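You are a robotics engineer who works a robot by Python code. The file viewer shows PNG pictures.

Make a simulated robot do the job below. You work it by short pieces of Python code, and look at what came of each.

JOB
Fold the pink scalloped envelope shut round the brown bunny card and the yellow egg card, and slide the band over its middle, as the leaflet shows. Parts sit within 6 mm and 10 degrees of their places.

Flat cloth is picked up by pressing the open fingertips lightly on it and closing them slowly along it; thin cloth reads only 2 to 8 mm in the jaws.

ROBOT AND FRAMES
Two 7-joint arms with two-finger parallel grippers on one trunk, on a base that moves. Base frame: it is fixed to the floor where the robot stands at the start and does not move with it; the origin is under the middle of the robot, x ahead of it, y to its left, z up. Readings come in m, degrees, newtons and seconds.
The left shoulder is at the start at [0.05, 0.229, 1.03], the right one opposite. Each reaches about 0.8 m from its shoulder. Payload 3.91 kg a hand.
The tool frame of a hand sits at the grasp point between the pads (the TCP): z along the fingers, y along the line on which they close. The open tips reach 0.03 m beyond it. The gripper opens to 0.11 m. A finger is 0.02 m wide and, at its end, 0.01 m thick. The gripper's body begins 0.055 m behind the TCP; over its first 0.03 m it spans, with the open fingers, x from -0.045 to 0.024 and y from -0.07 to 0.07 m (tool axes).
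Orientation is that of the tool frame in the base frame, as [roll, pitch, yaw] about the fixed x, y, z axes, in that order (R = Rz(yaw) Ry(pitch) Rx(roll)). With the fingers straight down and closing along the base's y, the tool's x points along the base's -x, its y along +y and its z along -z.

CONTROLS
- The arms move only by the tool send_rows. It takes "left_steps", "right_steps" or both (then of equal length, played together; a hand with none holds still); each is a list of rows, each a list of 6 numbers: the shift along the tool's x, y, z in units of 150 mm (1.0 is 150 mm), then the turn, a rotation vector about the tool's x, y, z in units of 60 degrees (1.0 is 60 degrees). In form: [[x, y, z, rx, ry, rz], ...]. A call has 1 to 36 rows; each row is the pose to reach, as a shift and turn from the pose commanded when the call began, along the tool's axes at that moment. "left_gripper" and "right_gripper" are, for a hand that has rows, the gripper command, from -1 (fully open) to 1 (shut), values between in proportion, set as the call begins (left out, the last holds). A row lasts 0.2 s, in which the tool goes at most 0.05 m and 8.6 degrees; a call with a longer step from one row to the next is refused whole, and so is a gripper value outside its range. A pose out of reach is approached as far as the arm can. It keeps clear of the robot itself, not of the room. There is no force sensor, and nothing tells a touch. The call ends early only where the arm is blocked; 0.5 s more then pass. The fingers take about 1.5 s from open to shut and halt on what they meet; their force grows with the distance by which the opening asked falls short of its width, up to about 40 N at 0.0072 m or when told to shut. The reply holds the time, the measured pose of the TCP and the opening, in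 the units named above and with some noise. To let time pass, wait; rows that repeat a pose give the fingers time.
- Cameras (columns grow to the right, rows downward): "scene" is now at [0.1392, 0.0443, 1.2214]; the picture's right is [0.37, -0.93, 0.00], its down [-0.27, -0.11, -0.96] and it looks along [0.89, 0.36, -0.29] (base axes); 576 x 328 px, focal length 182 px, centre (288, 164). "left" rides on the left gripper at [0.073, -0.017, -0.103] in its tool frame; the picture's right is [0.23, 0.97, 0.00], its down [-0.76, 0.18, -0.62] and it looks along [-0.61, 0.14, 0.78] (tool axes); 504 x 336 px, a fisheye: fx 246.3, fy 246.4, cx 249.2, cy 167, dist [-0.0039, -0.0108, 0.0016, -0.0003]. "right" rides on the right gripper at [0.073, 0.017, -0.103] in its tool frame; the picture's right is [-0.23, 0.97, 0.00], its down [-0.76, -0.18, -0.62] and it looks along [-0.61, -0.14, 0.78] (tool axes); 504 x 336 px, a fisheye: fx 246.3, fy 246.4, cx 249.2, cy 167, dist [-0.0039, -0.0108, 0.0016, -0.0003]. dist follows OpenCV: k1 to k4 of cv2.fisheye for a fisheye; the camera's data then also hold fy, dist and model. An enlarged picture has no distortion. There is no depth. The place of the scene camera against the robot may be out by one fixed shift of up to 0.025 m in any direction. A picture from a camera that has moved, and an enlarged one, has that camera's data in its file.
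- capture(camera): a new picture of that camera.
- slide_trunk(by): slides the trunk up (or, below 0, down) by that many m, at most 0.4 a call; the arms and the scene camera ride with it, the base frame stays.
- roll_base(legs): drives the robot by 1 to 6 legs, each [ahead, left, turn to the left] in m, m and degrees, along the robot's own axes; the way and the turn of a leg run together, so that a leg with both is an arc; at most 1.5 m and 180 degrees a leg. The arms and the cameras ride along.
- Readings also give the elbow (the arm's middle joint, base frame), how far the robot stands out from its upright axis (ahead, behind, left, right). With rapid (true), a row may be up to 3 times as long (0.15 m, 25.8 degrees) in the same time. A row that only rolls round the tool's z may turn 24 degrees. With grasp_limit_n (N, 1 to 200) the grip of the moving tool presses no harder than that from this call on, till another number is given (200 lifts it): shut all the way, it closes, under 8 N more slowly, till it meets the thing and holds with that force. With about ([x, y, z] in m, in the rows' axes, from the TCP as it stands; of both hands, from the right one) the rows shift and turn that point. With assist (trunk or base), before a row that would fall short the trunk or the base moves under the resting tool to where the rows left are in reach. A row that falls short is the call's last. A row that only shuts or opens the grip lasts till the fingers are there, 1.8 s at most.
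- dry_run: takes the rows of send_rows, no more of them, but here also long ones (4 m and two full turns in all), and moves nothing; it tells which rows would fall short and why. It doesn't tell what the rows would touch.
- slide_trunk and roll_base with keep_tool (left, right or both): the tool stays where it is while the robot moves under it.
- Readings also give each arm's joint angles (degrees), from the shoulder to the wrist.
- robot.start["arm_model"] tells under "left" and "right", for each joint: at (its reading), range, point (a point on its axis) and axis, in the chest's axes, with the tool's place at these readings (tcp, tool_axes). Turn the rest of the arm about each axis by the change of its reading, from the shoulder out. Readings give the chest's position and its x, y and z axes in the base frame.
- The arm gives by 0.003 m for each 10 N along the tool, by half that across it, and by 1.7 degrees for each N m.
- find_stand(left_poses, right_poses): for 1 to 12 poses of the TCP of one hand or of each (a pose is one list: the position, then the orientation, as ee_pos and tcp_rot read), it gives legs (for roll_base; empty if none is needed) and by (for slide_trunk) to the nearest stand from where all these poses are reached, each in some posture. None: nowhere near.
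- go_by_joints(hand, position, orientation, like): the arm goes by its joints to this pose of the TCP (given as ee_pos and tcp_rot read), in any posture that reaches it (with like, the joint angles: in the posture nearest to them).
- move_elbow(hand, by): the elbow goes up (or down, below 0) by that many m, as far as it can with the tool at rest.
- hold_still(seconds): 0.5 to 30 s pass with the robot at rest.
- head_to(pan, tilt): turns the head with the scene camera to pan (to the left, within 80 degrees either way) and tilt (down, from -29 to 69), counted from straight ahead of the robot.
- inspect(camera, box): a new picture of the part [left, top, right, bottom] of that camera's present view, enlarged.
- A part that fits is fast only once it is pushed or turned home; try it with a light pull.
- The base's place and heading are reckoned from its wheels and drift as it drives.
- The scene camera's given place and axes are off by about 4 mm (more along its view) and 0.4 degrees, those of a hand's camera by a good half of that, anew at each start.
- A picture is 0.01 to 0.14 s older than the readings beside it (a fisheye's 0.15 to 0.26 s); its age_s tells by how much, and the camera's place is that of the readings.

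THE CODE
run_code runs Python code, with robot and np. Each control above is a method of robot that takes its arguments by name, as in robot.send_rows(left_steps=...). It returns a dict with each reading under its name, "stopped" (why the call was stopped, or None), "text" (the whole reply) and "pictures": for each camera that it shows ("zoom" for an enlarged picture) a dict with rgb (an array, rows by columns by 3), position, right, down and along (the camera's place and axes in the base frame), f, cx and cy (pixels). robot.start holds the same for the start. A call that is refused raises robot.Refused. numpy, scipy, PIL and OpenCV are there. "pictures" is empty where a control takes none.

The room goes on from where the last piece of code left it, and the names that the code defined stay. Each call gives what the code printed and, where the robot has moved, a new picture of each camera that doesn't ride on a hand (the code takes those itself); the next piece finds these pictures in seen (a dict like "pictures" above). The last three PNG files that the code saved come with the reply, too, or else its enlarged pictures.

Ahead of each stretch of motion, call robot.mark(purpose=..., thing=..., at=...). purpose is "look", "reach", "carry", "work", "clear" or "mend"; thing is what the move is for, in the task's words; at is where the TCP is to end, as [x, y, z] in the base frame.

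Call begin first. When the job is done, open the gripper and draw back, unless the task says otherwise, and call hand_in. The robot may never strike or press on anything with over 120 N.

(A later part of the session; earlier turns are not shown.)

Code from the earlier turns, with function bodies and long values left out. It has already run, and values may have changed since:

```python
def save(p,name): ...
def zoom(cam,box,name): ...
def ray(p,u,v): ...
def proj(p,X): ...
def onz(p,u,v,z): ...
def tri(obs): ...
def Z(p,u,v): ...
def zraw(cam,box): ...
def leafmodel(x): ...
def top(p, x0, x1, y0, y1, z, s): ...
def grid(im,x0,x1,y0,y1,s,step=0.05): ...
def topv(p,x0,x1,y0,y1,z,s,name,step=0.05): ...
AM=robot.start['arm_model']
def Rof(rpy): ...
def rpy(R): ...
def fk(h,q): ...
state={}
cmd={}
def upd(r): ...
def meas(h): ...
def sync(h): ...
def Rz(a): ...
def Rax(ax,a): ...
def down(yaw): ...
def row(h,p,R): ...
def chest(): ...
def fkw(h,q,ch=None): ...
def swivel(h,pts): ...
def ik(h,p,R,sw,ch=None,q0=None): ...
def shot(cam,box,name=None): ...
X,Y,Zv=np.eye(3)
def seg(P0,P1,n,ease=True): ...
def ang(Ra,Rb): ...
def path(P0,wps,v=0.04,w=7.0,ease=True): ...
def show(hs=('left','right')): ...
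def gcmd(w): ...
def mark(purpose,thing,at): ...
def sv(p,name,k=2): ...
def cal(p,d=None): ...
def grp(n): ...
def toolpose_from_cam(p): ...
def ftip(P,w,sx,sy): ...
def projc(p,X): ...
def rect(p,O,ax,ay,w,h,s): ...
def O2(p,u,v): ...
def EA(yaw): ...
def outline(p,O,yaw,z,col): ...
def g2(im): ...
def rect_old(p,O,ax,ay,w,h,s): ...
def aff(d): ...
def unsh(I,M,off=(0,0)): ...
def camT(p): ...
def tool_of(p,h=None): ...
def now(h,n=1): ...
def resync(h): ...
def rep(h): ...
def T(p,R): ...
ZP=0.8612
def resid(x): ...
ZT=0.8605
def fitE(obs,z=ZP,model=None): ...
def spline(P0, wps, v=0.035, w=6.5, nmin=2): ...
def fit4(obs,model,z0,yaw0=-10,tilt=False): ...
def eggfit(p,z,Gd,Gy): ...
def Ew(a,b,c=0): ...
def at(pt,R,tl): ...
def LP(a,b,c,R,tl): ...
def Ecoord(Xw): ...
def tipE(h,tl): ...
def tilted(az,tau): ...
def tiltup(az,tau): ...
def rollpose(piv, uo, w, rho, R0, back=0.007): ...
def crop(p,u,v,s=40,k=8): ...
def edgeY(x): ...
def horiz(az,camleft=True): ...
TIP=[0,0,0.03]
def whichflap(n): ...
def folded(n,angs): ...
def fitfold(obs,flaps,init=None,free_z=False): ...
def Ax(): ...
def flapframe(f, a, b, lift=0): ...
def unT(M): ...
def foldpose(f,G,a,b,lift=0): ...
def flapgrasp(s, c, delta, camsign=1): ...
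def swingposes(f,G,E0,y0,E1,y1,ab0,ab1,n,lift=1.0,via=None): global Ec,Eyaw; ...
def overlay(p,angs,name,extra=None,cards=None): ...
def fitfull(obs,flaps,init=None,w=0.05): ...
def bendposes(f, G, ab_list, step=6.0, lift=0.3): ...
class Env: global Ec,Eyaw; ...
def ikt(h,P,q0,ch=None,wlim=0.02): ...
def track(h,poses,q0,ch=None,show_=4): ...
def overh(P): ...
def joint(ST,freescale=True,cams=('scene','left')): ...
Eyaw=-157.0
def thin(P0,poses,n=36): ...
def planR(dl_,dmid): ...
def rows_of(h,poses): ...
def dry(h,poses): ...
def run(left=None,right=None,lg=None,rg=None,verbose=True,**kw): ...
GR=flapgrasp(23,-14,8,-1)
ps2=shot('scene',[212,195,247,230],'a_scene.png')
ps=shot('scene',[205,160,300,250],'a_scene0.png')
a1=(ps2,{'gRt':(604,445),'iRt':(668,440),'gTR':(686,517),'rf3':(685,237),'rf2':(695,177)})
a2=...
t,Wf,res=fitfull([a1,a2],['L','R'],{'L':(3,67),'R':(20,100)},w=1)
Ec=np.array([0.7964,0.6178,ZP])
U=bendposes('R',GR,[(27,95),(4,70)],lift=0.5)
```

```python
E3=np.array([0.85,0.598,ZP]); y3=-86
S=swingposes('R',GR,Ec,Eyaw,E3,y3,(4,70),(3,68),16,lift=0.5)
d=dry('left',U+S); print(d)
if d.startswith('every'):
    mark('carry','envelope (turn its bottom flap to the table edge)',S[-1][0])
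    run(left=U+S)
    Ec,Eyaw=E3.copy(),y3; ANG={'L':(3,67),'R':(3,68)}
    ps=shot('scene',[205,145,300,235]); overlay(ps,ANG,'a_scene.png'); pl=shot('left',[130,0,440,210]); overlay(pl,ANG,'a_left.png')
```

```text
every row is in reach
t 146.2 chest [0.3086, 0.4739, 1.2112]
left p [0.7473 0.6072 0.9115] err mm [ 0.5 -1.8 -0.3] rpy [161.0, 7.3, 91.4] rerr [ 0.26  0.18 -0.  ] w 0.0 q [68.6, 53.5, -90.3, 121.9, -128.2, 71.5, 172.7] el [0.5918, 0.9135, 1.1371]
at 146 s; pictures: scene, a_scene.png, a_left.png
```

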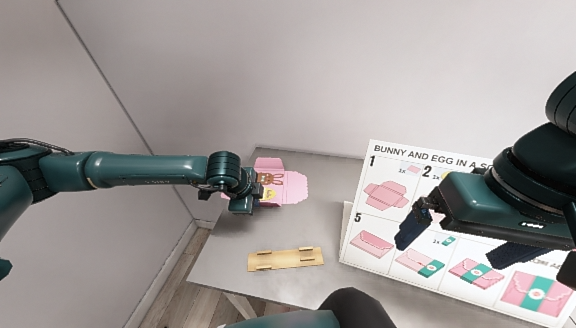

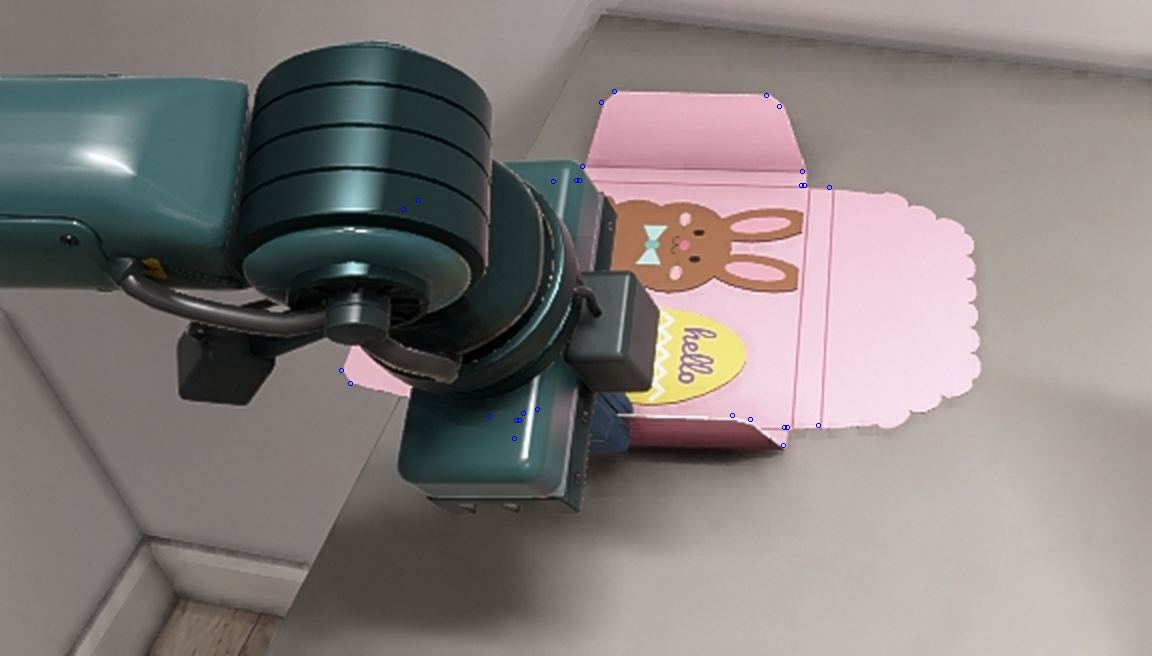

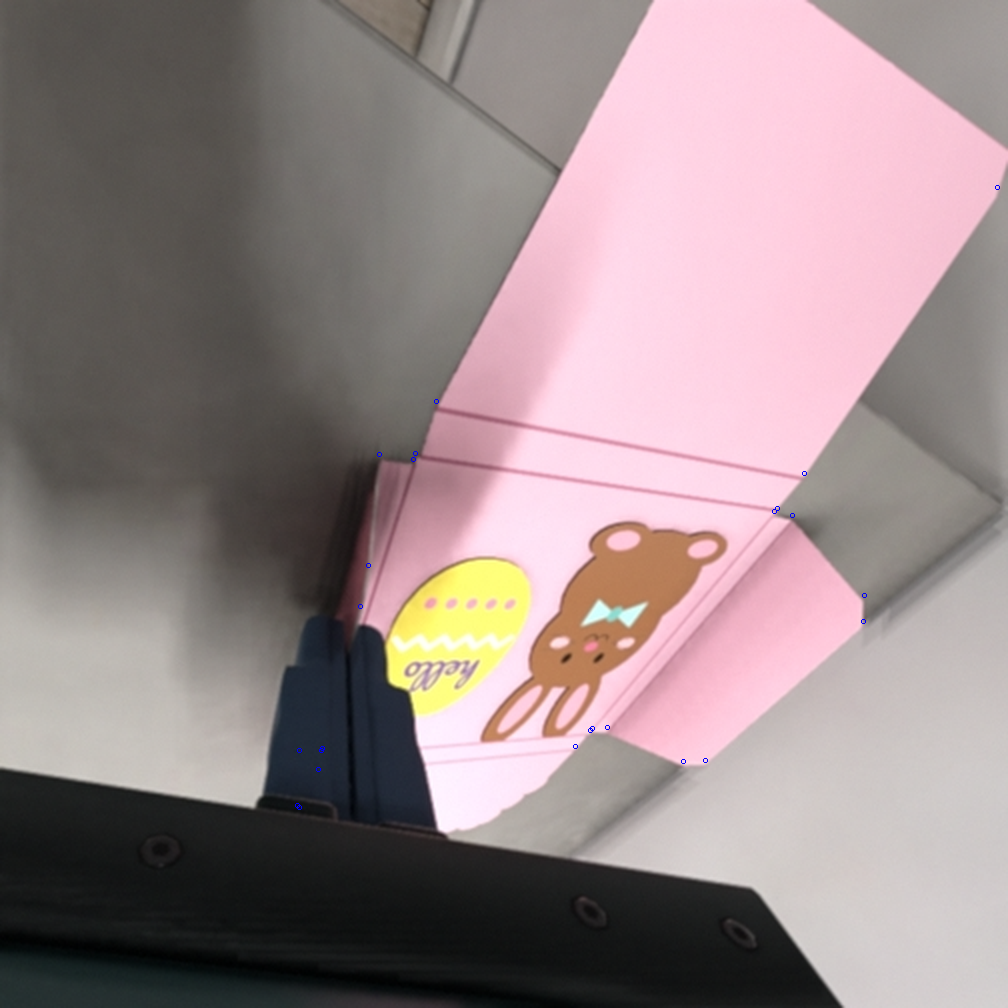

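```python
t,Wf,res=fitfull([(pl,{'gBR':(436,407),'gBL':(803,479),'iRb':(414,464),'gRb':(379,461),'iLb':(774,516),'gLb':(792,520),'lf0':(863,601),'lf1':(863,627),'lf2':(704,765),'lf3':(683,765)}),(ps,{'gLt':(806,172),'gTL':(833,188),'gTR':(821,427),'gRt':(786,448),'lf1':(617,91),'lf2':(770,94),'bf1':(343,370)})],['L','R'],{'L':(3,67),'R':(3,68)},w=3)
Ec=np.r_[t[:2],ZP]; Eyaw=t[2]
GB=flapgrasp(50,0,-9,-1); Pg=foldpose('B',GB,0,0,lift=1.0); print(overh(Pg),rpy(Pg[1]))
Prel=cmd['left']; up=(Prel[0]-Prel[1][:,2]*0.035,Prel[1])
pre=(Pg[0]-Pg[1][:,2]*0.034+[0,0,0.001],Pg[1])
mid=at(Ew(15,-135,52),Rof([146,8,30]),TIP)
way=spline(Prel,[up,mid,pre],v=0.04,w=7.8); print(len(way))
for P in way[::2]: print(np.round(Ecoord(P[0]+P[1]@TIP)),np.round(rpy(P[1])))
B=bendposes('B',GB,[(0,0),(22,24),(26,91.5)],lift=0.5,step=6.5)
d=dry('left',way[::2]+[pre,Pg]+B[1::2]); print(d)
```

```text
[  0.8501   0.5968 -86.1079   0.2426  -0.2824   0.1817   5.7621  64.2642   2.7578  68.    ] rms 0.68
[13.3, 19.2] [90.      0.     12.8921]
19
[101. -18.  48.] [161.   8.  91.]
[ 99. -28.  56.] [159.   9.  84.]
[ 79. -53.  56.] [156.  10.  70.]
[ 48. -90.  55.] [152.  10.  55.]
[  21. -124.   53.] [148.   9.  39.]
[  12. -138.   51.] [139.   8.  28.]
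[   8. -146.   43.] [124.   7.  22.]
[   5. -151.   29.] [110.   5.  18.]
[   5. -154.   14.] [99.  2. 15.]
[   5. -155.    2.] [90. -0. 13.]
every row is in reach
at 146 s; pictures: scene
```

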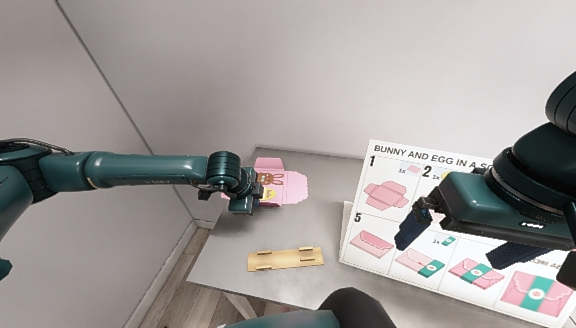

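```python
up=(Prel[0]-Prel[1][:,2]*0.04,Prel[1]); mid=at(Ew(15,-137,54),Rof([144,8,28]),TIP)
way=spline(Prel,[up,mid,pre],v=0.028,w=6.5)+path(pre,[Pg],v=0.012); print(len(way))
d=dry('left',way); print(d)
if d.startswith('every'):
    mark('clear','right side flap of the envelope',up[0])
    run(left=[Prel],lg=0.022,verbose=False)
    mark('reach','bottom flap of the envelope',Pg[0])
    run(left=way)
    pl=shot('left',[130,20,400,200]); overlay(pl,ANG,'a_left.png'); ps=shot('scene',[205,145,300,235]); overlay(ps,ANG,'a_scene.png')
```

```text
27
every row is in reach
t 152.9 chest [0.3104, 0.4741, 1.212]
left p [0.8357 0.7458 0.8605] err mm [ 0.5 -1.  -1.4] rpy [90.0, 0.1, 12.8] rerr [-0.02  0.1  -0.09] w 0.022 q [37.4, 44.6, -60.5, 37.4, -10.4, 84.9, -34.3] el [0.5553, 0.8857, 1.0312]
at 153 s; pictures: scene, a_left.png, a_scene.png
```

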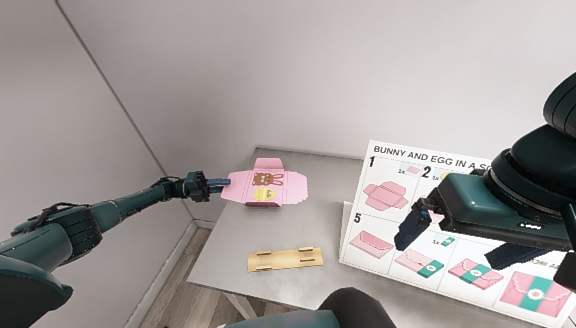

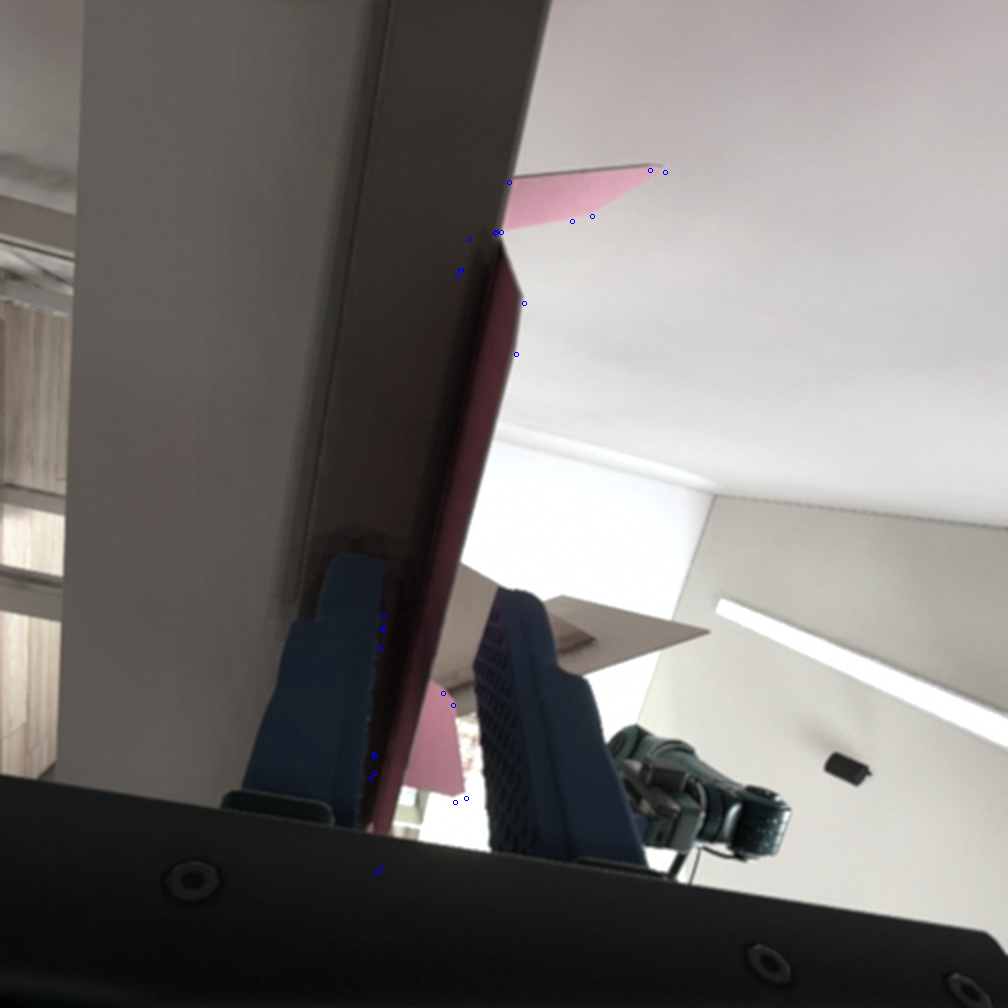

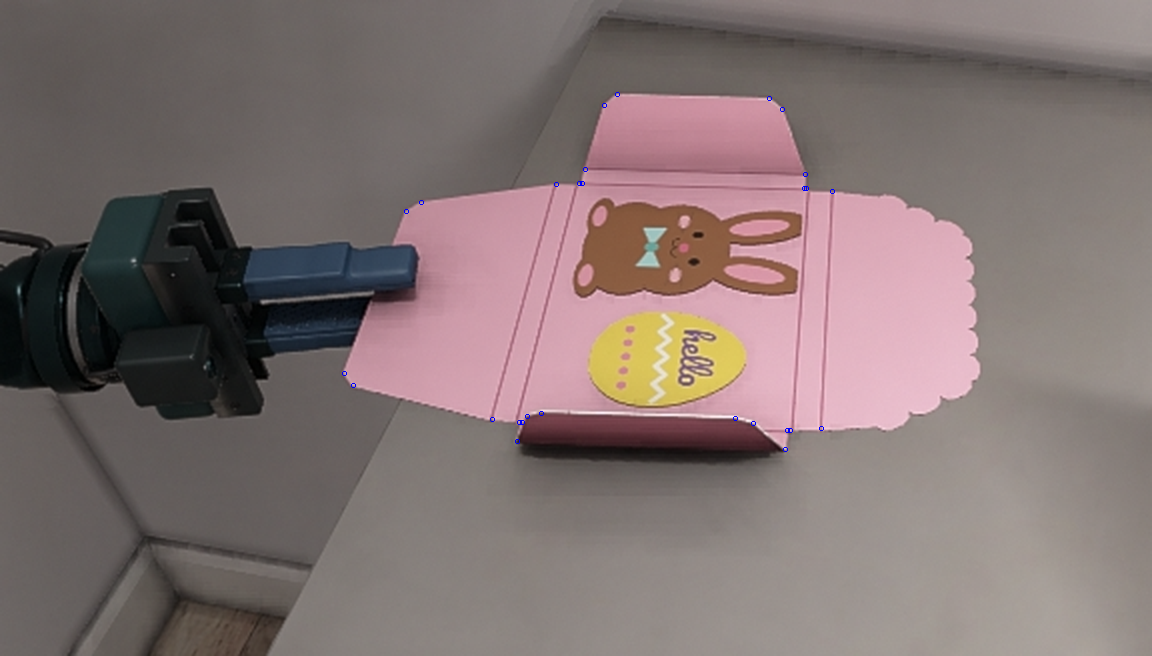

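```python
print('knot',np.round(Ecoord(onz(*O2(ps,651,247),ZP+0.001)),1),'dot',np.round(Ecoord(onz(*O2(ps,625,356),ZP+0.001)),1))
d=dry('left',B); print(len(B),d)
if d.startswith('every'):
    mark('work','bottom flap of the envelope (crease it)',B[-1][0])
    run(left=[Pg],lg=0.0,grasp_limit_n=15,verbose=False)
    run(left=B)
    ps=shot('scene',[205,145,300,235]); overlay(ps,{**ANG,'B':(26,91.5)},'a_scene.png'); pl=shot('left',[130,0,440,210]); overlay(pl,{**ANG,'B':(26,91.5)},'a_left.png')
    U=bendposes('B',GB,[(26,91.5),(5,68)],lift=0.5)
    E4=np.array([0.805,0.606,ZP]); y4=-260
    S=swingposes('B',GB,Ec,Eyaw,E4,y4,(5,68),(4,66),29,lift=0.5,via=[-0.022,-0.005,0])
    print(len(U+S),dry('left',U+S)); qs=track('left',U+S,state['left_joint angles'])
    print('max x of wrist',max((P[0]-P[1][:,2]*0.135)[0] for P in S))
```

```text
knot [-30.2 -15.8   1.7] dot [ 37.7 -18.4   1.7]
22 every row is in reach
t 159.1 chest [0.3097, 0.4738, 1.2077]
left p [0.8431 0.629  0.9362] err mm [-0.1 -0.5 -1.1] rpy [-152.5, -8.2, -0.3] rerr [-0.29 -0.22 -0.05] w 0.0 q [87.6, 27.7, -105.5, 85.9, -109.4, 95.4, 68.2] el [0.6766, 0.7913, 1.1921]
Traceback (most recent call last):
  File "code117", line 11, in <module>
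    print(len(U+S),dry('left',U+S)); qs=track('left',U+S,state['left_joint angles'])
                   ~~~^^^^^^^^^^^^
  File "code108", line 9, in dry
    def dry(h,poses): return robot.dry_run(**{h+'_steps':rows_of(h,poses)})['text']
                             ~~~~~~~~~~~~~^^^^^^^^^^^^^^^^^^^^^^^^^^^^^^^^^
Refused: the rows must be a list of 1 to 36 entries
at 159 s; pictures: scene, a_scene.png, a_left.png
```

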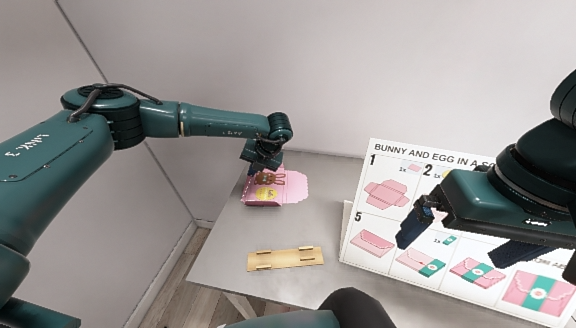

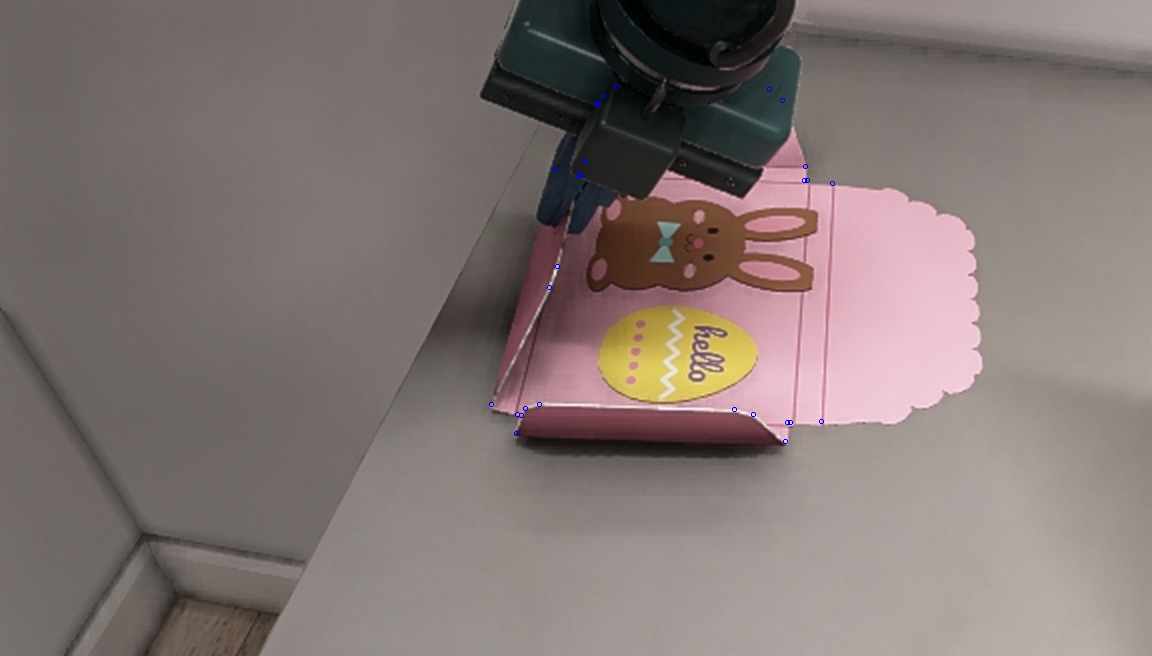

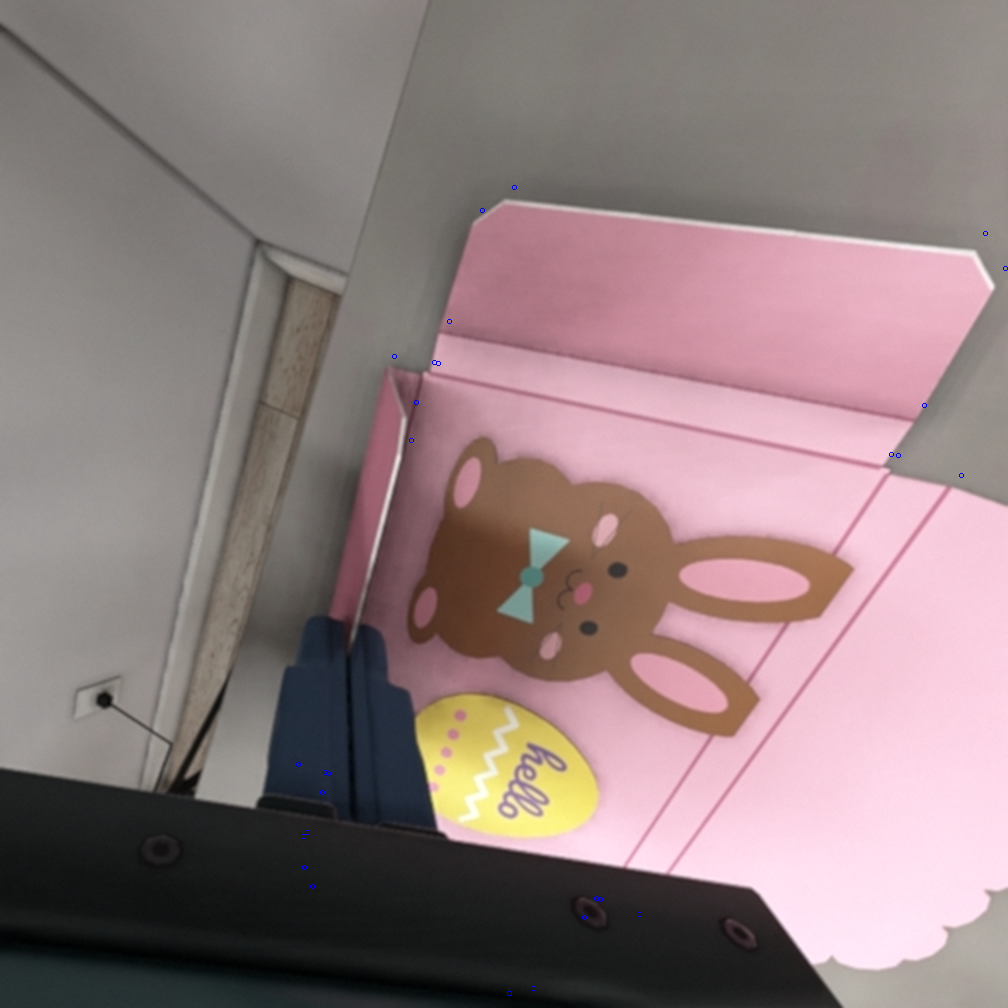

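```python
U=bendposes('B',GB,[(26,91.5),(5,68)],lift=0.3,step=7.2)
S=swingposes('B',GB,Ec,Eyaw,E4,y4,(5,68),(4,66),28,lift=0.0,via=[-0.022,-0.005,0])
print(len(U+S),max(ang(a[1],b[1]) for a,b in zip([cmd['left']]+U+S,U+S)))
d=dry('left',U+S); print(d); qs=track('left',U+S,state['left_joint angles'])
print('max x of wrist',max((P[0]-P[1][:,2]*0.135)[0] for P in S))
with Env(E4,y4):
    GT=flapgrasp(45,0,-3,-1); PT=foldpose('T',GT,0,0,1); print('T',overh(PT),np.round(PT[0],3),np.round(rpy(PT[1])))
w=onz(*O2(ps,900,35),ZT); print('back edge',w)
```

```text
36 8.064056449449588
every row is in reach
max err 0.0 at 23/36 margins [82. 27. 42. 25. 55. 15. 61.] end [  87.    8. -105.   59.  -83.   97. -111.]
max x of wrist 0.9484904697573195
T [12.8, 18.7] [0.778 0.751 0.862] [90.  0. 13.]
back edge [1.0571 0.5034 0.8605]
at 159 s; pictures: scene
```

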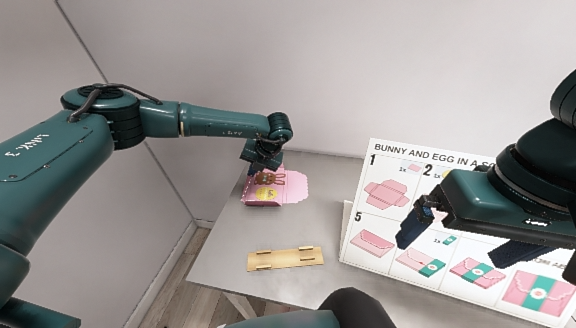

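```python
mark('carry','envelope (turn its scalloped flap to the table edge)',S[-1][0])
run(left=U+S)
Ec,Eyaw=E4.copy(),y4; ANG={'L':(4,66),'R':(3,68),'B':(4,66)}
ps=shot('scene',[205,155,300,245]); overlay(ps,ANG,'a_scene.png'); pl=shot('left',[130,0,440,210]); overlay(pl,ANG,'a_left.png')
```

```text
t 166.5 chest [0.3087, 0.4728, 1.2176]
left p [0.8264 0.5098 0.9365] err mm [-0.3 -0.2 -0.1] rpy [159.9, -8.7, -166.8] rerr [-0.18  0.21  0.12] w 0.0 q [82.4, 8.0, -98.0, 58.1, -90.8, 100.3, -111.6] el [0.6885, 0.6863, 1.173]
at 167 s; pictures: scene, a_scene.png, a_left.png
```

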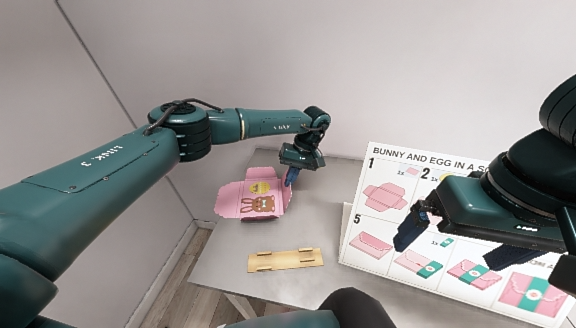

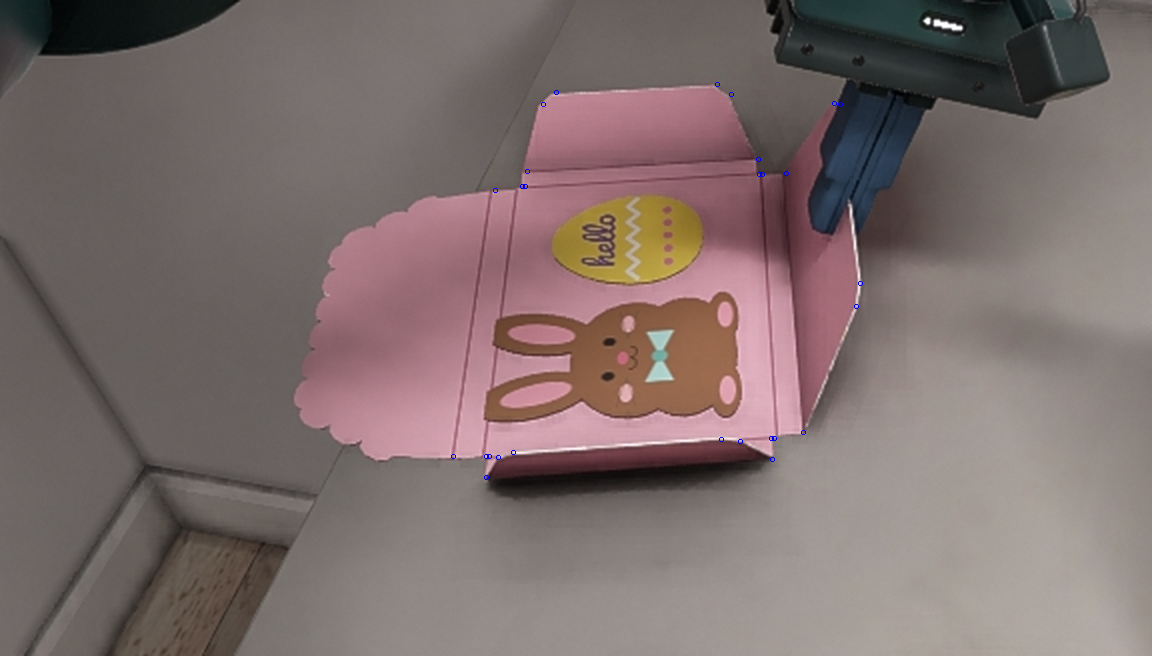

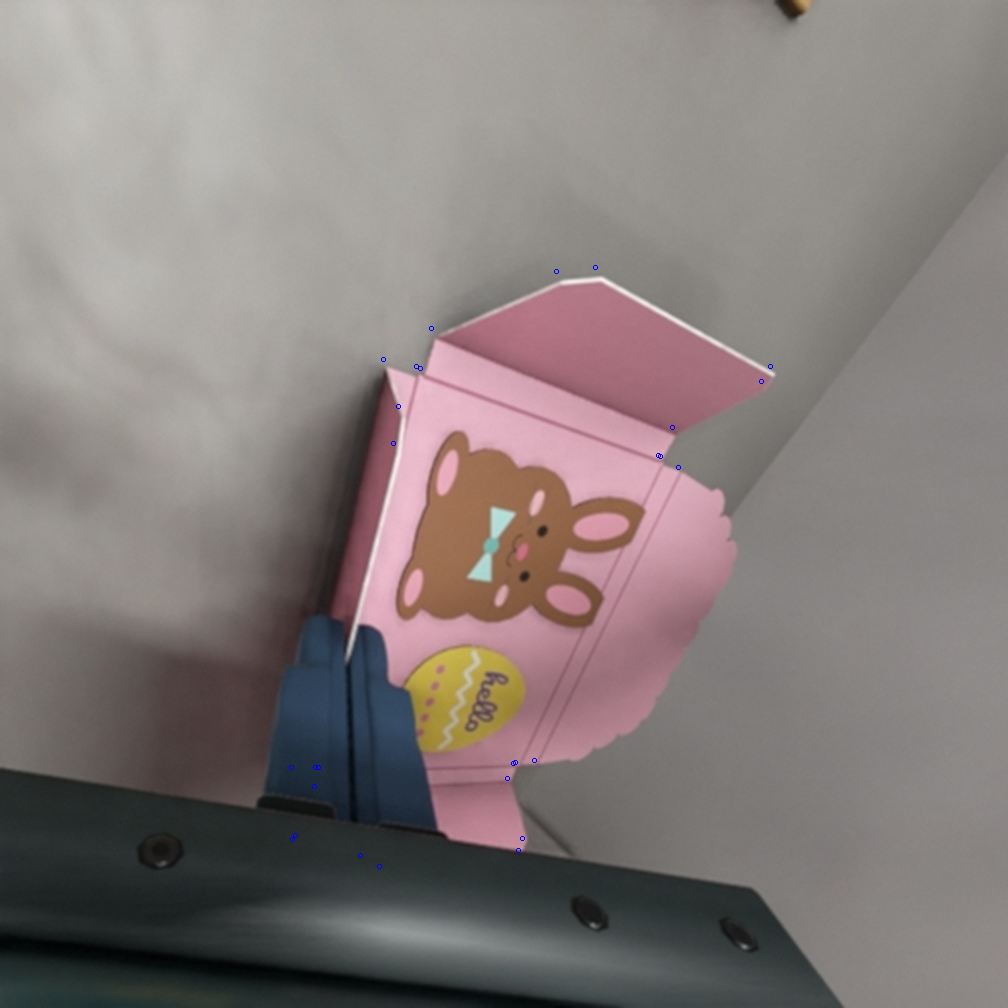

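```python
t,Wf,res=fitfull([(ps,{'gTR':(490,191),'gTL':(453,457),'iRt':(521,186),'gRt':(523,172),'gRb':(757,159),'gBR':(785,173),'gBL':(803,433),'gLb':(773,459),'gLt':(487,478),'bf2':(860,283),'bf3':(857,306),'rf1':(717,85),'rf2':(555,93),'lf1':(721,439),'lf2':(514,453)}),(pl,{'gBL':(387,368),'gLb':(436,338),'gLt':(675,434),'gTL':(680,473),'lf0':(562,281),'lf1':(602,277),'lf2':(775,375),'gTR':(533,765),'gRt':(512,782)})],['L','R','B'],ANG,w=3)
Ec=np.r_[t[:2],ZP]; Eyaw=t[2]
GT=flapgrasp(44,0,-3,-1); Pg=foldpose('T',GT,0,0,lift=1.0); print(overh(Pg),rpy(Pg[1]))
Prel=cmd['left']; up=(Prel[0]-Prel[1][:,2]*0.038,Prel[1])
pre=(Pg[0]-Pg[1][:,2]*0.036+[0,0,0.001],Pg[1])
mid0=at(Ew(0,10,78),Rof([178,-5,-75]),TIP); mid=at(Ew(0,133,56),Rof([144,8,6]),TIP)
way=spline(Prel,[up,mid0,mid,pre],v=0.04,w=7.9); print(len(way))
for P in way[::3]: print(np.round(Ecoord(P[0]+P[1]@TIP)),np.round(rpy(P[1])))
B=bendposes('T',GT,[(0,0),(22,24),(26,91.5)],lift=0.0,step=6.5)
d=dry('left',way[::2]+[pre,Pg]+B[1::2]); print(d)
```

```text
[   0.8059    0.6075 -259.9406   -0.241    -0.0501   -0.0038    9.1094   60.7991    4.5593   68.7514    1.5995   67.0386] rms 2.23
[13.4, 19.4] [90.      0.     13.0594]
36
[  3. -98.  72.] [ 160.   -8. -167.]
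[   4. -101.   83.] [ 161.   -7. -156.]
[  2. -87.  82.] [ 165.   -4. -138.]
[ -1. -59.  81.] [ 169.   -3. -118.]
[ -1. -22.  79.] [174.  -3. -95.]
[-1. 15. 78.] [176.  -6. -72.]
[-3. 54. 75.] [165.  -6. -48.]
[-2. 94. 69.] [155.  -3. -25.]
[ -0. 124.  61.] [147.   4.  -3.]
[  0. 137.  51.] [133.   6.   7.]
[ -0. 145.  33.] [114.   3.   9.]
[ -1. 150.  13.] [98.  1. 12.]
every row is in reach
at 167 s; pictures: scene
```

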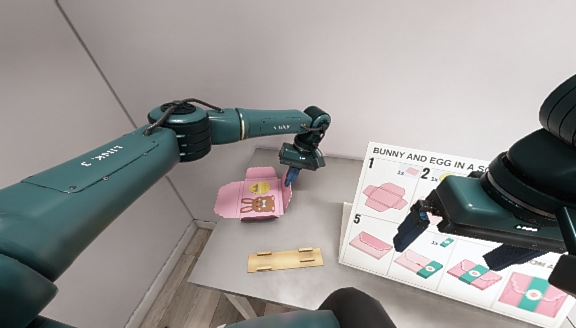

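```python
mark('clear','bottom flap of the envelope',up[0])
run(left=[Prel],lg=0.022,verbose=False)
mark('reach','scalloped top flap of the envelope',Pg[0])
run(left=way,verbose=False)
ps0=shot('scene',[200,155,300,245]); overlay(ps0,ANG,'a_scene0.png')
print(len(way))
```

```text
36
at 175 s; pictures: scene, a_scene0.png
```

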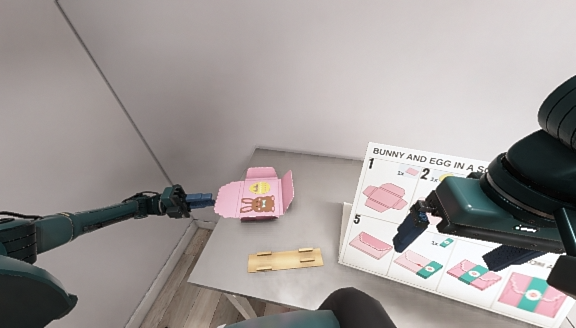

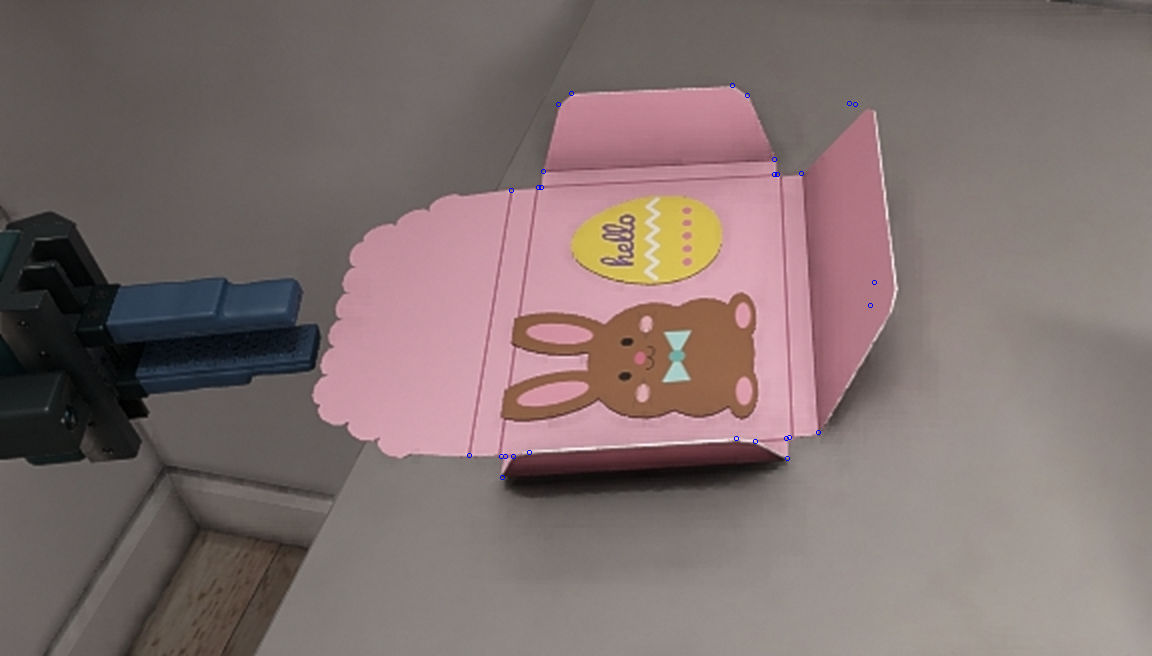

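```python
print(state['stands out'],state['robot x, y, heading'],state['chest position'],state['chest axes'],state['trunk travel left (down, up)'],state['right_joint angles'],state['right_elbow'])
LF=np.array([[0.620,0.373,0.8605],[0.766,0.347,1.126],[0.685,-0.06,1.126],[0.537,-0.03,0.8605]])
def dquad(P,Q=LF):
    P=np.atleast_2d(P); u=Q[3]-Q[0]; v=Q[1]-Q[0]; lu,lv=np.linalg.norm(u),np.linalg.norm(v); u=u/lu; v=v/lv
    d=P-Q[0]; C=Q[0]+np.clip(d@u,0,lu)[:,None]*u+np.clip(d@v,0,lv)[:,None]*v
    return np.linalg.norm(P-C,axis=1)
def armspheres(h,q,ch):
    p,R,pts=fkw(h,q,ch); S=[]
    for a,b,r0,r1 in [(pts[1],pts[3],0.06,0.06),(pts[3],pts[5],0.05,0.045),(pts[5],p-R[:,2]*0.09,0.055,0.045)]:
        for s in np.linspace(0,1,7): S.append(np.r_[a+(b-a)*s,r0+(r1-r0)*s])
    return np.array(S)
def chof(bx,by,hd,z): return np.array([bx,by,z]),Rz(hd)
def lean(yaw,az,tau):
    # tool straight down with rpy-yaw 'yaw', then wrist leaned by tau toward azimuth az
    return Rax(Rz(az+90)@X,tau)@Rof([180,0,yaw])
print(np.round(lean(0,-90,30)[:,2],2))
def swscan(h,P,ch,sws=(-20,0,20,40,60,80),seeds=None):
    out=[]; rg=np.array(AM[h]['range'])
    for sw in sws:
        best=None
        for q0 in seeds:
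            q,c=ik(h,P[0],P[1],sw,ch,np.array(q0,float))
            if c<2e-3:
                S=armspheres(h,q,ch); m=np.minimum(q-rg[:,0],rg[:,1]-q).min(); cl=(dquad(S[:,:3])-S[:,3]).min()
                if best is None or m>best[1]: best=(sw,m,cl,q)
        if best: out.append(best)
    return out
W=(np.array([0.79,edgeY(0.79)-0.042,ZP]),4.0)
import time; t0=time.time()
with Env(*W):
    RK={'r1':at(Ew(105,10,20),lean(0,-95,28),TIP),'r2a':at(Ew(22,-95,25),lean(0,-120,30),TIP),'r3':at(Ew(40,8,8),lean(0,-110,30),TIP)}
    LK={'ins':at(Ew(-75-46-15+20,0,8),Rof([90,0,12]),TIP),'Tp':at(Ew(-10,100,30),lean(0,90,22),TIP)}
RK['band']=at(np.array([0.625,0.712,0.865]),Rof([180,0,0]),TIP)
LK['pick']=at(np.array([0.625,0.75,0.869]),Rof([90,0,4]),TIP)
for cfg in [(0.31,0.473,-5.7,1.2),(0.33,0.48,10,1.12),(0.34,0.48,20,1.12),(0.34,0.48,20,1.2)]:
    ch=chof(*cfg); print(cfg)
    for k,P in RK.items(): print('  ',k,[(s,int(m),round(c,2)) for s,m,c,q in swscan('right',P,ch,seeds=[[100,0,-80,70,60,70,0],[100,0,-80,70,-60,70,0]])])
    for k,P in LK.items(): print('  ',k,[(s,int(m)) for s,m,c,q in swscan('left',P,ch,seeds=[[45,60,-95,65,19,74,-53],[90,40,-110,80,-90,80,60]])])
print(time.time()-t0)
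```

```text
[0.484, 0.295, 0.587, 0.532] [0.3097, 0.4729, -5.7] [0.3083, 0.4729, 1.2176] [[0.9945, -0.1047, -0.0001], [0.1047, 0.9945, 0.0], [0.0001, 0.0, 1.0]] [-0.437, 0.066] [114.4, 54.7, -97.3, 139.5, -71.2, 87.7, -96.5] [0.4869, -0.0186, 1.2992]
[ 0.    0.5  -0.87]
(0.31, 0.473, -5.7, 1.2)
   r1 [(-20, 26, np.float64(-0.03)), (0, 26, np.float64(-0.02)), (20, 23, np.float64(-0.02)), (40, 16, np.float64(-0.0)), (60, 1, np.float64(0.01))]
   r2a [(-20, 21, np.float64(0.02)), (0, 20, np.float64(0.03)), (20, 15, np.float64(0.07)), (40, 8, np.float64(0.11)), (60, 0, np.float64(0.13))]
   r3 [(-20, 18, np.float64(0.0)), (0, 18, np.float64(0.01)), (20, 14, np.float64(0.02)), (40, 9, np.float64(0.04)), (60, 0, np.float64(0.07))]
   band []
   ins [(-20, 23), (0, 27), (20, 28), (40, 26), (60, 12)]
   Tp [(-20, 32), (0, 44), (20, 32), (40, 7)]
   pick [(-20, 20), (0, 28), (20, 33), (40, 34), (60, 10)]
(0.33, 0.48, 10, 1.12)
   r1 [(-20, 41, np.float64(-0.03)), (0, 45, np.float64(-0.06)), (20, 33, np.float64(-0.04)), (40, 14, np.float64(-0.02)), (60, 0, np.float64(0.0))]
   r2a [(-20, 28, np.float64(-0.05)), (0, 28, np.float64(-0.06)), (20, 28, np.float64(0.0)), (40, 23, np.float64(0.07)), (60, 12, np.float64(0.12))]
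   r3 [(-20, 42, np.float64(-0.04)), (0, 43, np.float64(-0.05)), (20, 34, np.float64(-0.03)), (40, 17, np.float64(0.01)), (60, 3, np.float64(0.05))]
   band [(-20, 6, np.float64(0.01)), (0, 6, np.float64(0.03)), (20, 4, np.float64(0.06)), (40, 0, np.float64(0.11))]
   ins [(-20, 31), (0, 34), (20, 35), (40, 17)]
   Tp [(-20, 26), (0, 36), (20, 35), (40, 14)]
   pick [(-20, 30), (0, 37), (20, 40), (40, 7)]
(0.34, 0.48, 20, 1.12)
   r1 [(-20, 33, np.float64(-0.05)), (0, 33, np.float64(-0.05)), (20, 28, np.float64(-0.03)), (40, 6, np.float64(-0.01))]
   r2a [(-20, 18, np.float64(-0.05)), (0, 18, np.float64(-0.05)), (20, 18, np.float64(-0.01)), (40, 18, np.float64(0.06)), (60, 7, np.float64(0.12))]
   r3 [(-20, 34, np.float64(-0.05)), (0, 34, np.float64(-0.05)), (20, 31, np.float64(-0.04)), (40, 12, np.float64(0.01)), (60, 0, np.float64(0.04))]
   band [(-20, 13, np.float64(0.0)), (0, 17, np.float64(0.02)), (20, 15, np.float64(0.05)), (40, 9, np.float64(0.1)), (60, 2, np.float64(0.16))]
   ins [(-20, 28), (0, 30), (20, 30), (40, 17)]
   Tp [(-20, 26), (0, 28), (20, 27), (40, 17), (60, 0)]
   pick [(-20, 30), (0, 36), (20, 39), (40, 9)]
(0.34, 0.48, 20, 1.2)
   r1 [(-20, 37, np.float64(-0.04)), (0, 37, np.float64(-0.04)), (20, 27, np.float64(-0.02)), (40, 6, np.float64(-0.0))]
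   r2a [(-20, 23, np.float64(-0.04)), (0, 23, np.float64(-0.04)), (20, 23, np.float64(0.02)), (40, 13, np.float64(0.08)), (60, 2, np.float64(0.13))]
   r3 [(-20, 36, np.float64(-0.04)), (0, 39, np.float64(-0.04)), (20, 27, np.float64(-0.02)), (40, 9, np.float64(0.03))]
   band [(-20, 17, np.float64(0.01)), (0, 16, np.float64(0.04)), (20, 12, np.float64(0.08)), (40, 5, np.float64(0.13))]
   ins [(-20, 13), (0, 13), (20, 13), (40, 13), (60, 2)]
   Tp [(-20, 25), (0, 26), (20, 24), (40, 15), (60, 0)]
   pick [(-20, 25), (0, 31), (20, 34), (40, 18)]
40.0236382484436
at 175 s; pictures: none, as the robot has not moved
```

```python
t0=time.time()
for wx in (0.74,0.78):
  W=(np.array([wx,edgeY(wx)-0.042,ZP]),4.0)
  for cfg in [(0.31,0.473,-5.7,1.2),(0.34,0.49,5,1.18)]:
    ch=chof(*cfg)
    for az,tau in [(-150,30),(-120,15)]:
        with Env(*W):
            RK={'r1':at(Ew(105,10,20),lean(4,az,tau),TIP),'r2a':at(Ew(22,-95,25),lean(4,az,tau),TIP),'r3':at(Ew(42,8,8),lean(4,az,tau),TIP)}
        print(wx,cfg,az,tau)
        for k,P in RK.items(): print('  ',k,[(s,int(m),round(float(c),2)) for s,m,c,q in swscan('right',P,ch,sws=(0,20,40),seeds=[[100,0,-80,70,-60,70,60]])])
print(time.time()-t0)
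```

```text
0.74 (0.31, 0.473, -5.7, 1.2) -150 30
   r1 [(0, 25, 0.03), (20, 21, 0.06), (40, 13, 0.08)]
   r2a [(0, 9, 0.05), (20, 4, 0.09)]
   r3 [(0, 13, 0.04), (20, 9, 0.07), (40, 2, 0.11)]
0.74 (0.31, 0.473, -5.7, 1.2) -120 15
   r1 [(0, 22, 0.02), (20, 19, 0.04), (40, 12, 0.06)]
   r2a [(0, 11, 0.05), (20, 7, 0.09), (40, 0, 0.14)]
   r3 [(0, 11, 0.04), (20, 7, 0.06), (40, 2, 0.09)]
0.74 (0.34, 0.49, 5, 1.18) -150 30
   r1 [(0, 29, -0.04), (20, 30, 0.02), (40, 16, 0.06)]
   r2a [(0, 19, -0.01), (20, 13, 0.04), (40, 6, 0.12)]
   r3 [(0, 28, -0.03), (20, 23, 0.02), (40, 15, 0.08)]
0.74 (0.34, 0.49, 5, 1.18) -120 15
   r1 [(0, 40, -0.03), (20, 33, 0.01), (40, 17, 0.04)]
   r2a [(0, 24, -0.02), (20, 19, 0.04), (40, 12, 0.12)]
   r3 [(0, 29, -0.03), (20, 25, 0.02), (40, 18, 0.07)]
0.78 (0.31, 0.473, -5.7, 1.2) -150 30
   r1 [(0, 25, 0.02), (20, 21, 0.04), (40, 13, 0.06)]
   r2a [(0, 11, 0.05), (20, 7, 0.08), (40, 0, 0.14)]
   r3 [(0, 13, 0.04), (20, 9, 0.06), (40, 3, 0.09)]
0.78 (0.31, 0.473, -5.7, 1.2) -120 15
   r1 [(0, 20, 0.01), (20, 17, 0.02), (40, 11, 0.04)]
   r2a [(0, 11, 0.05), (20, 8, 0.08), (40, 2, 0.12)]
   r3 [(0, 8, 0.04), (20, 5, 0.06), (40, 0, 0.08)]
0.78 (0.34, 0.49, 5, 1.18) -150 30
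   r1 [(0, 31, -0.04), (20, 30, 0.01), (40, 16, 0.04)]
   r2a [(0, 23, -0.02), (20, 18, 0.03), (40, 10, 0.11)]
   r3 [(0, 30, -0.03), (20, 25, 0.01), (40, 17, 0.06)]
0.78 (0.34, 0.49, 5, 1.18) -120 15
   r1 [(0, 40, -0.03), (20, 33, -0.01), (40, 17, 0.03)]
   r2a [(0, 26, -0.02), (20, 22, 0.04), (40, 15, 0.1)]
   r3 [(0, 29, -0.03), (20, 25, 0.01), (40, 18, 0.05)]
5.49596095085144
at 175 s; pictures: none, as the robot has not moved
```

```python
ANG['B']=(1,61)
t,Wf,res=fitfull([(ps0,{'gTR':(511,190),'gTL':(469,455),'gRt':(543,171),'gRb':(775,160),'gBR':(803,174),'gBL':(820,433),'gLb':(789,459),'gLt':(504,478),'bf2':(897,288),'bf3':(893,311),'bf1':(875,111),'rf1':(734,85),'rf2':(572,93),'lf1':(738,439),'lf2':(530,453)})],['L','R','B'],ANG,w=3)
Ec=np.r_[t[:2],ZP]; Eyaw=t[2]
Pg=foldpose('T',GT,0,0,lift=0.8); print(overh(Pg))
B=bendposes('T',GT,[(0,0),(22,24),(26,91.5)],lift=0.0,step=6.5)
run(left=path(cmd['left'],[Pg],v=0.012),lg=0.016,verbose=False)
d=dry('left',B); print(len(B),d)
if d.startswith('every'):
    mark('work','scalloped top flap of the envelope (crease it)',B[-1][0])
    run(left=[Pg],lg=0.0,grasp_limit_n=15)
    run(left=B)
    ps=shot('scene',[205,155,300,245]); overlay(ps,{**ANG,'T':(26,91.5)},'a_scene.png'); pl=shot('left',[130,0,440,210]); overlay(pl,{**ANG,'T':(26,91.5)},'a_left.png')
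```

```text
[   0.8059    0.6072 -259.8966    0.1884    0.1378    0.0245    0.35     69.7394    2.6558   68.6456    1.5955   60.8558] rms 0.55
[13.0, 19.0]
22 every row is in reach
t 177.1 chest [0.3088, 0.4739, 1.216]
left p [0.7793 0.75   0.861 ] err mm [ 0.5 -0.8 -0.7] rpy [89.9, -0.2, 13.1] rerr [-0.05 -0.22 -0.  ] w 0.0006 q [32.9, 56.7, -72.1, 56.6, 3.3, 77.3, -43.7] el [0.5154, 0.9334, 1.0635]
t 181.9 chest [0.3098, 0.4727, 1.2126]
left p [0.7994 0.6426 0.9328] err mm [ 1.4 -0.5  0.5] rpy [-152.5, -2.9, 8.7] rerr [ 0.   -0.24 -0.02] w 0.0005 q [87.2, 30.8, -106.7, 90.8, -102.0, 98.0, 77.0] el [0.6717, 0.8076, 1.1963]
at 182 s; pictures: scene, a_scene.png, a_left.png
```

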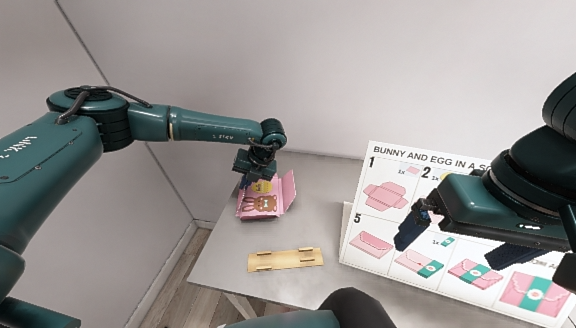

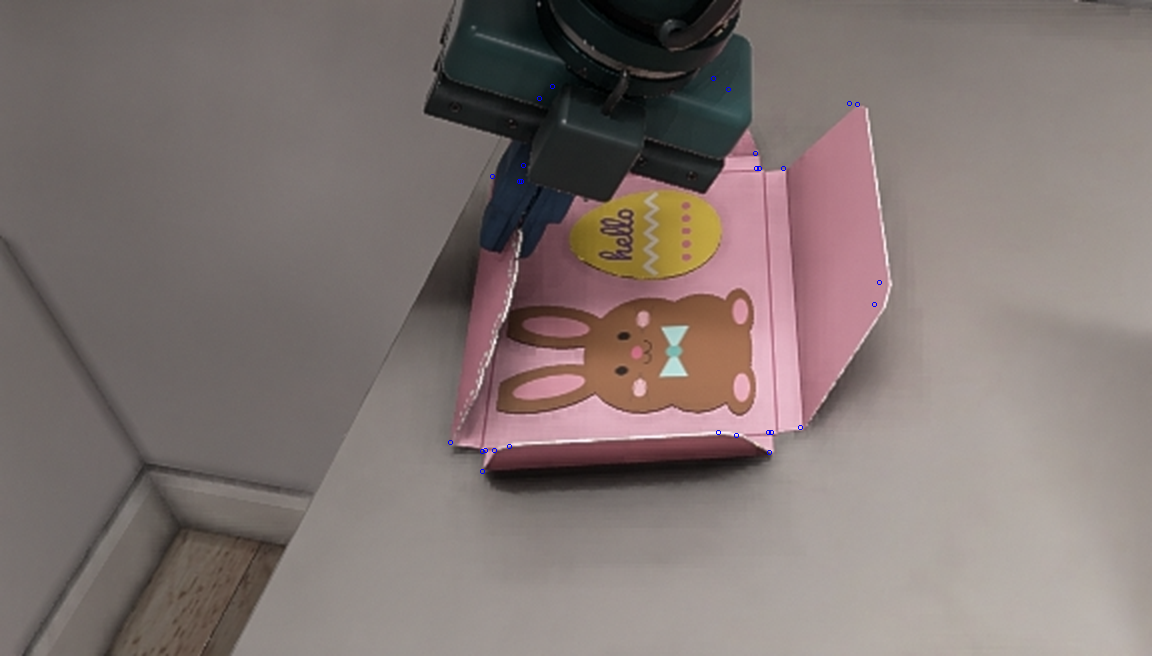

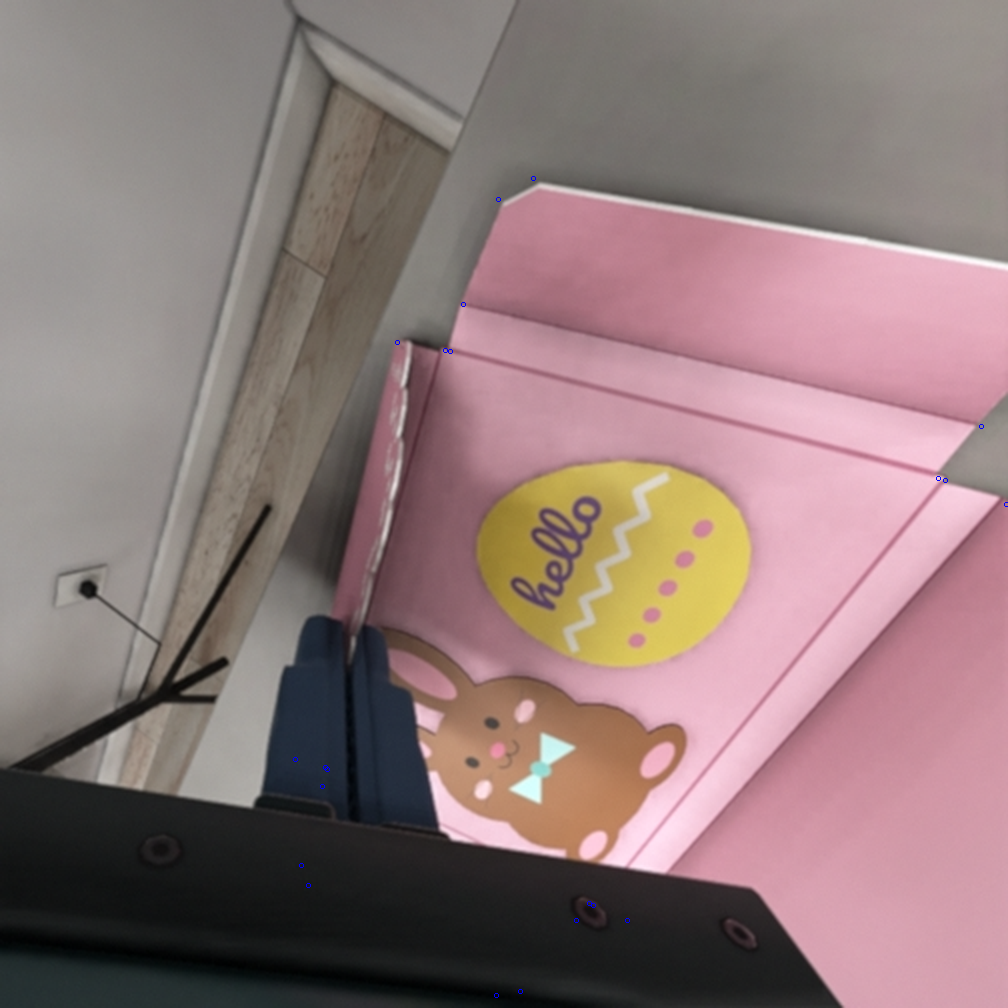

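```python
print('knot',np.round(Ecoord(onz(*O2(ps,674,351),ZP+0.001)),1),'dot',np.round(Ecoord(onz(*O2(ps,686,231),ZP+0.001)),1))
EW=np.array([0.787,edgeY(0.787)-0.042,ZP]); yW=4.0
U=bendposes('T',GT,[(26,91.5),(3,63)],lift=0.0,step=6.5)
S=swingposes('T',GT,Ec,Eyaw,EW,yW-360,(3,63),(2,62),20,lift=0.0)
d=dry('left',U+S); print(len(U+S),d)
if d.startswith('every'):
    mark('carry','envelope (to where both hands can close it)',S[-1][0])
    run(left=U+S)
    Ec,Eyaw=EW.copy(),yW; ANG={'L':(1,69),'R':(2,69),'B':(1,61),'T':(2,62)}
    ps=shot('scene',[190,160,285,245]); overlay(ps,ANG,'a_scene.png'); pl=shot('left',[130,0,440,210]); overlay(pl,ANG,'a_left.png')
```

```text
knot [-32.1 -18.4   1.7] dot [ 36.1 -23.1   1.7]
30 every row is in reach
t 188.4 chest [0.3094, 0.4739, 1.2158]
left p [0.8907 0.6724 0.9278] err mm [-0.5  0.1 -0. ] rpy [154.0, -2.8, -84.6] rerr [-0.1  -0.04  0.09] w 0.0005 q [79.5, 18.3, -93.6, 26.7, -77.1, 101.7, -70.8] el [0.6853, 0.7448, 1.1605]
at 188 s; pictures: scene, a_scene.png, a_left.png
```

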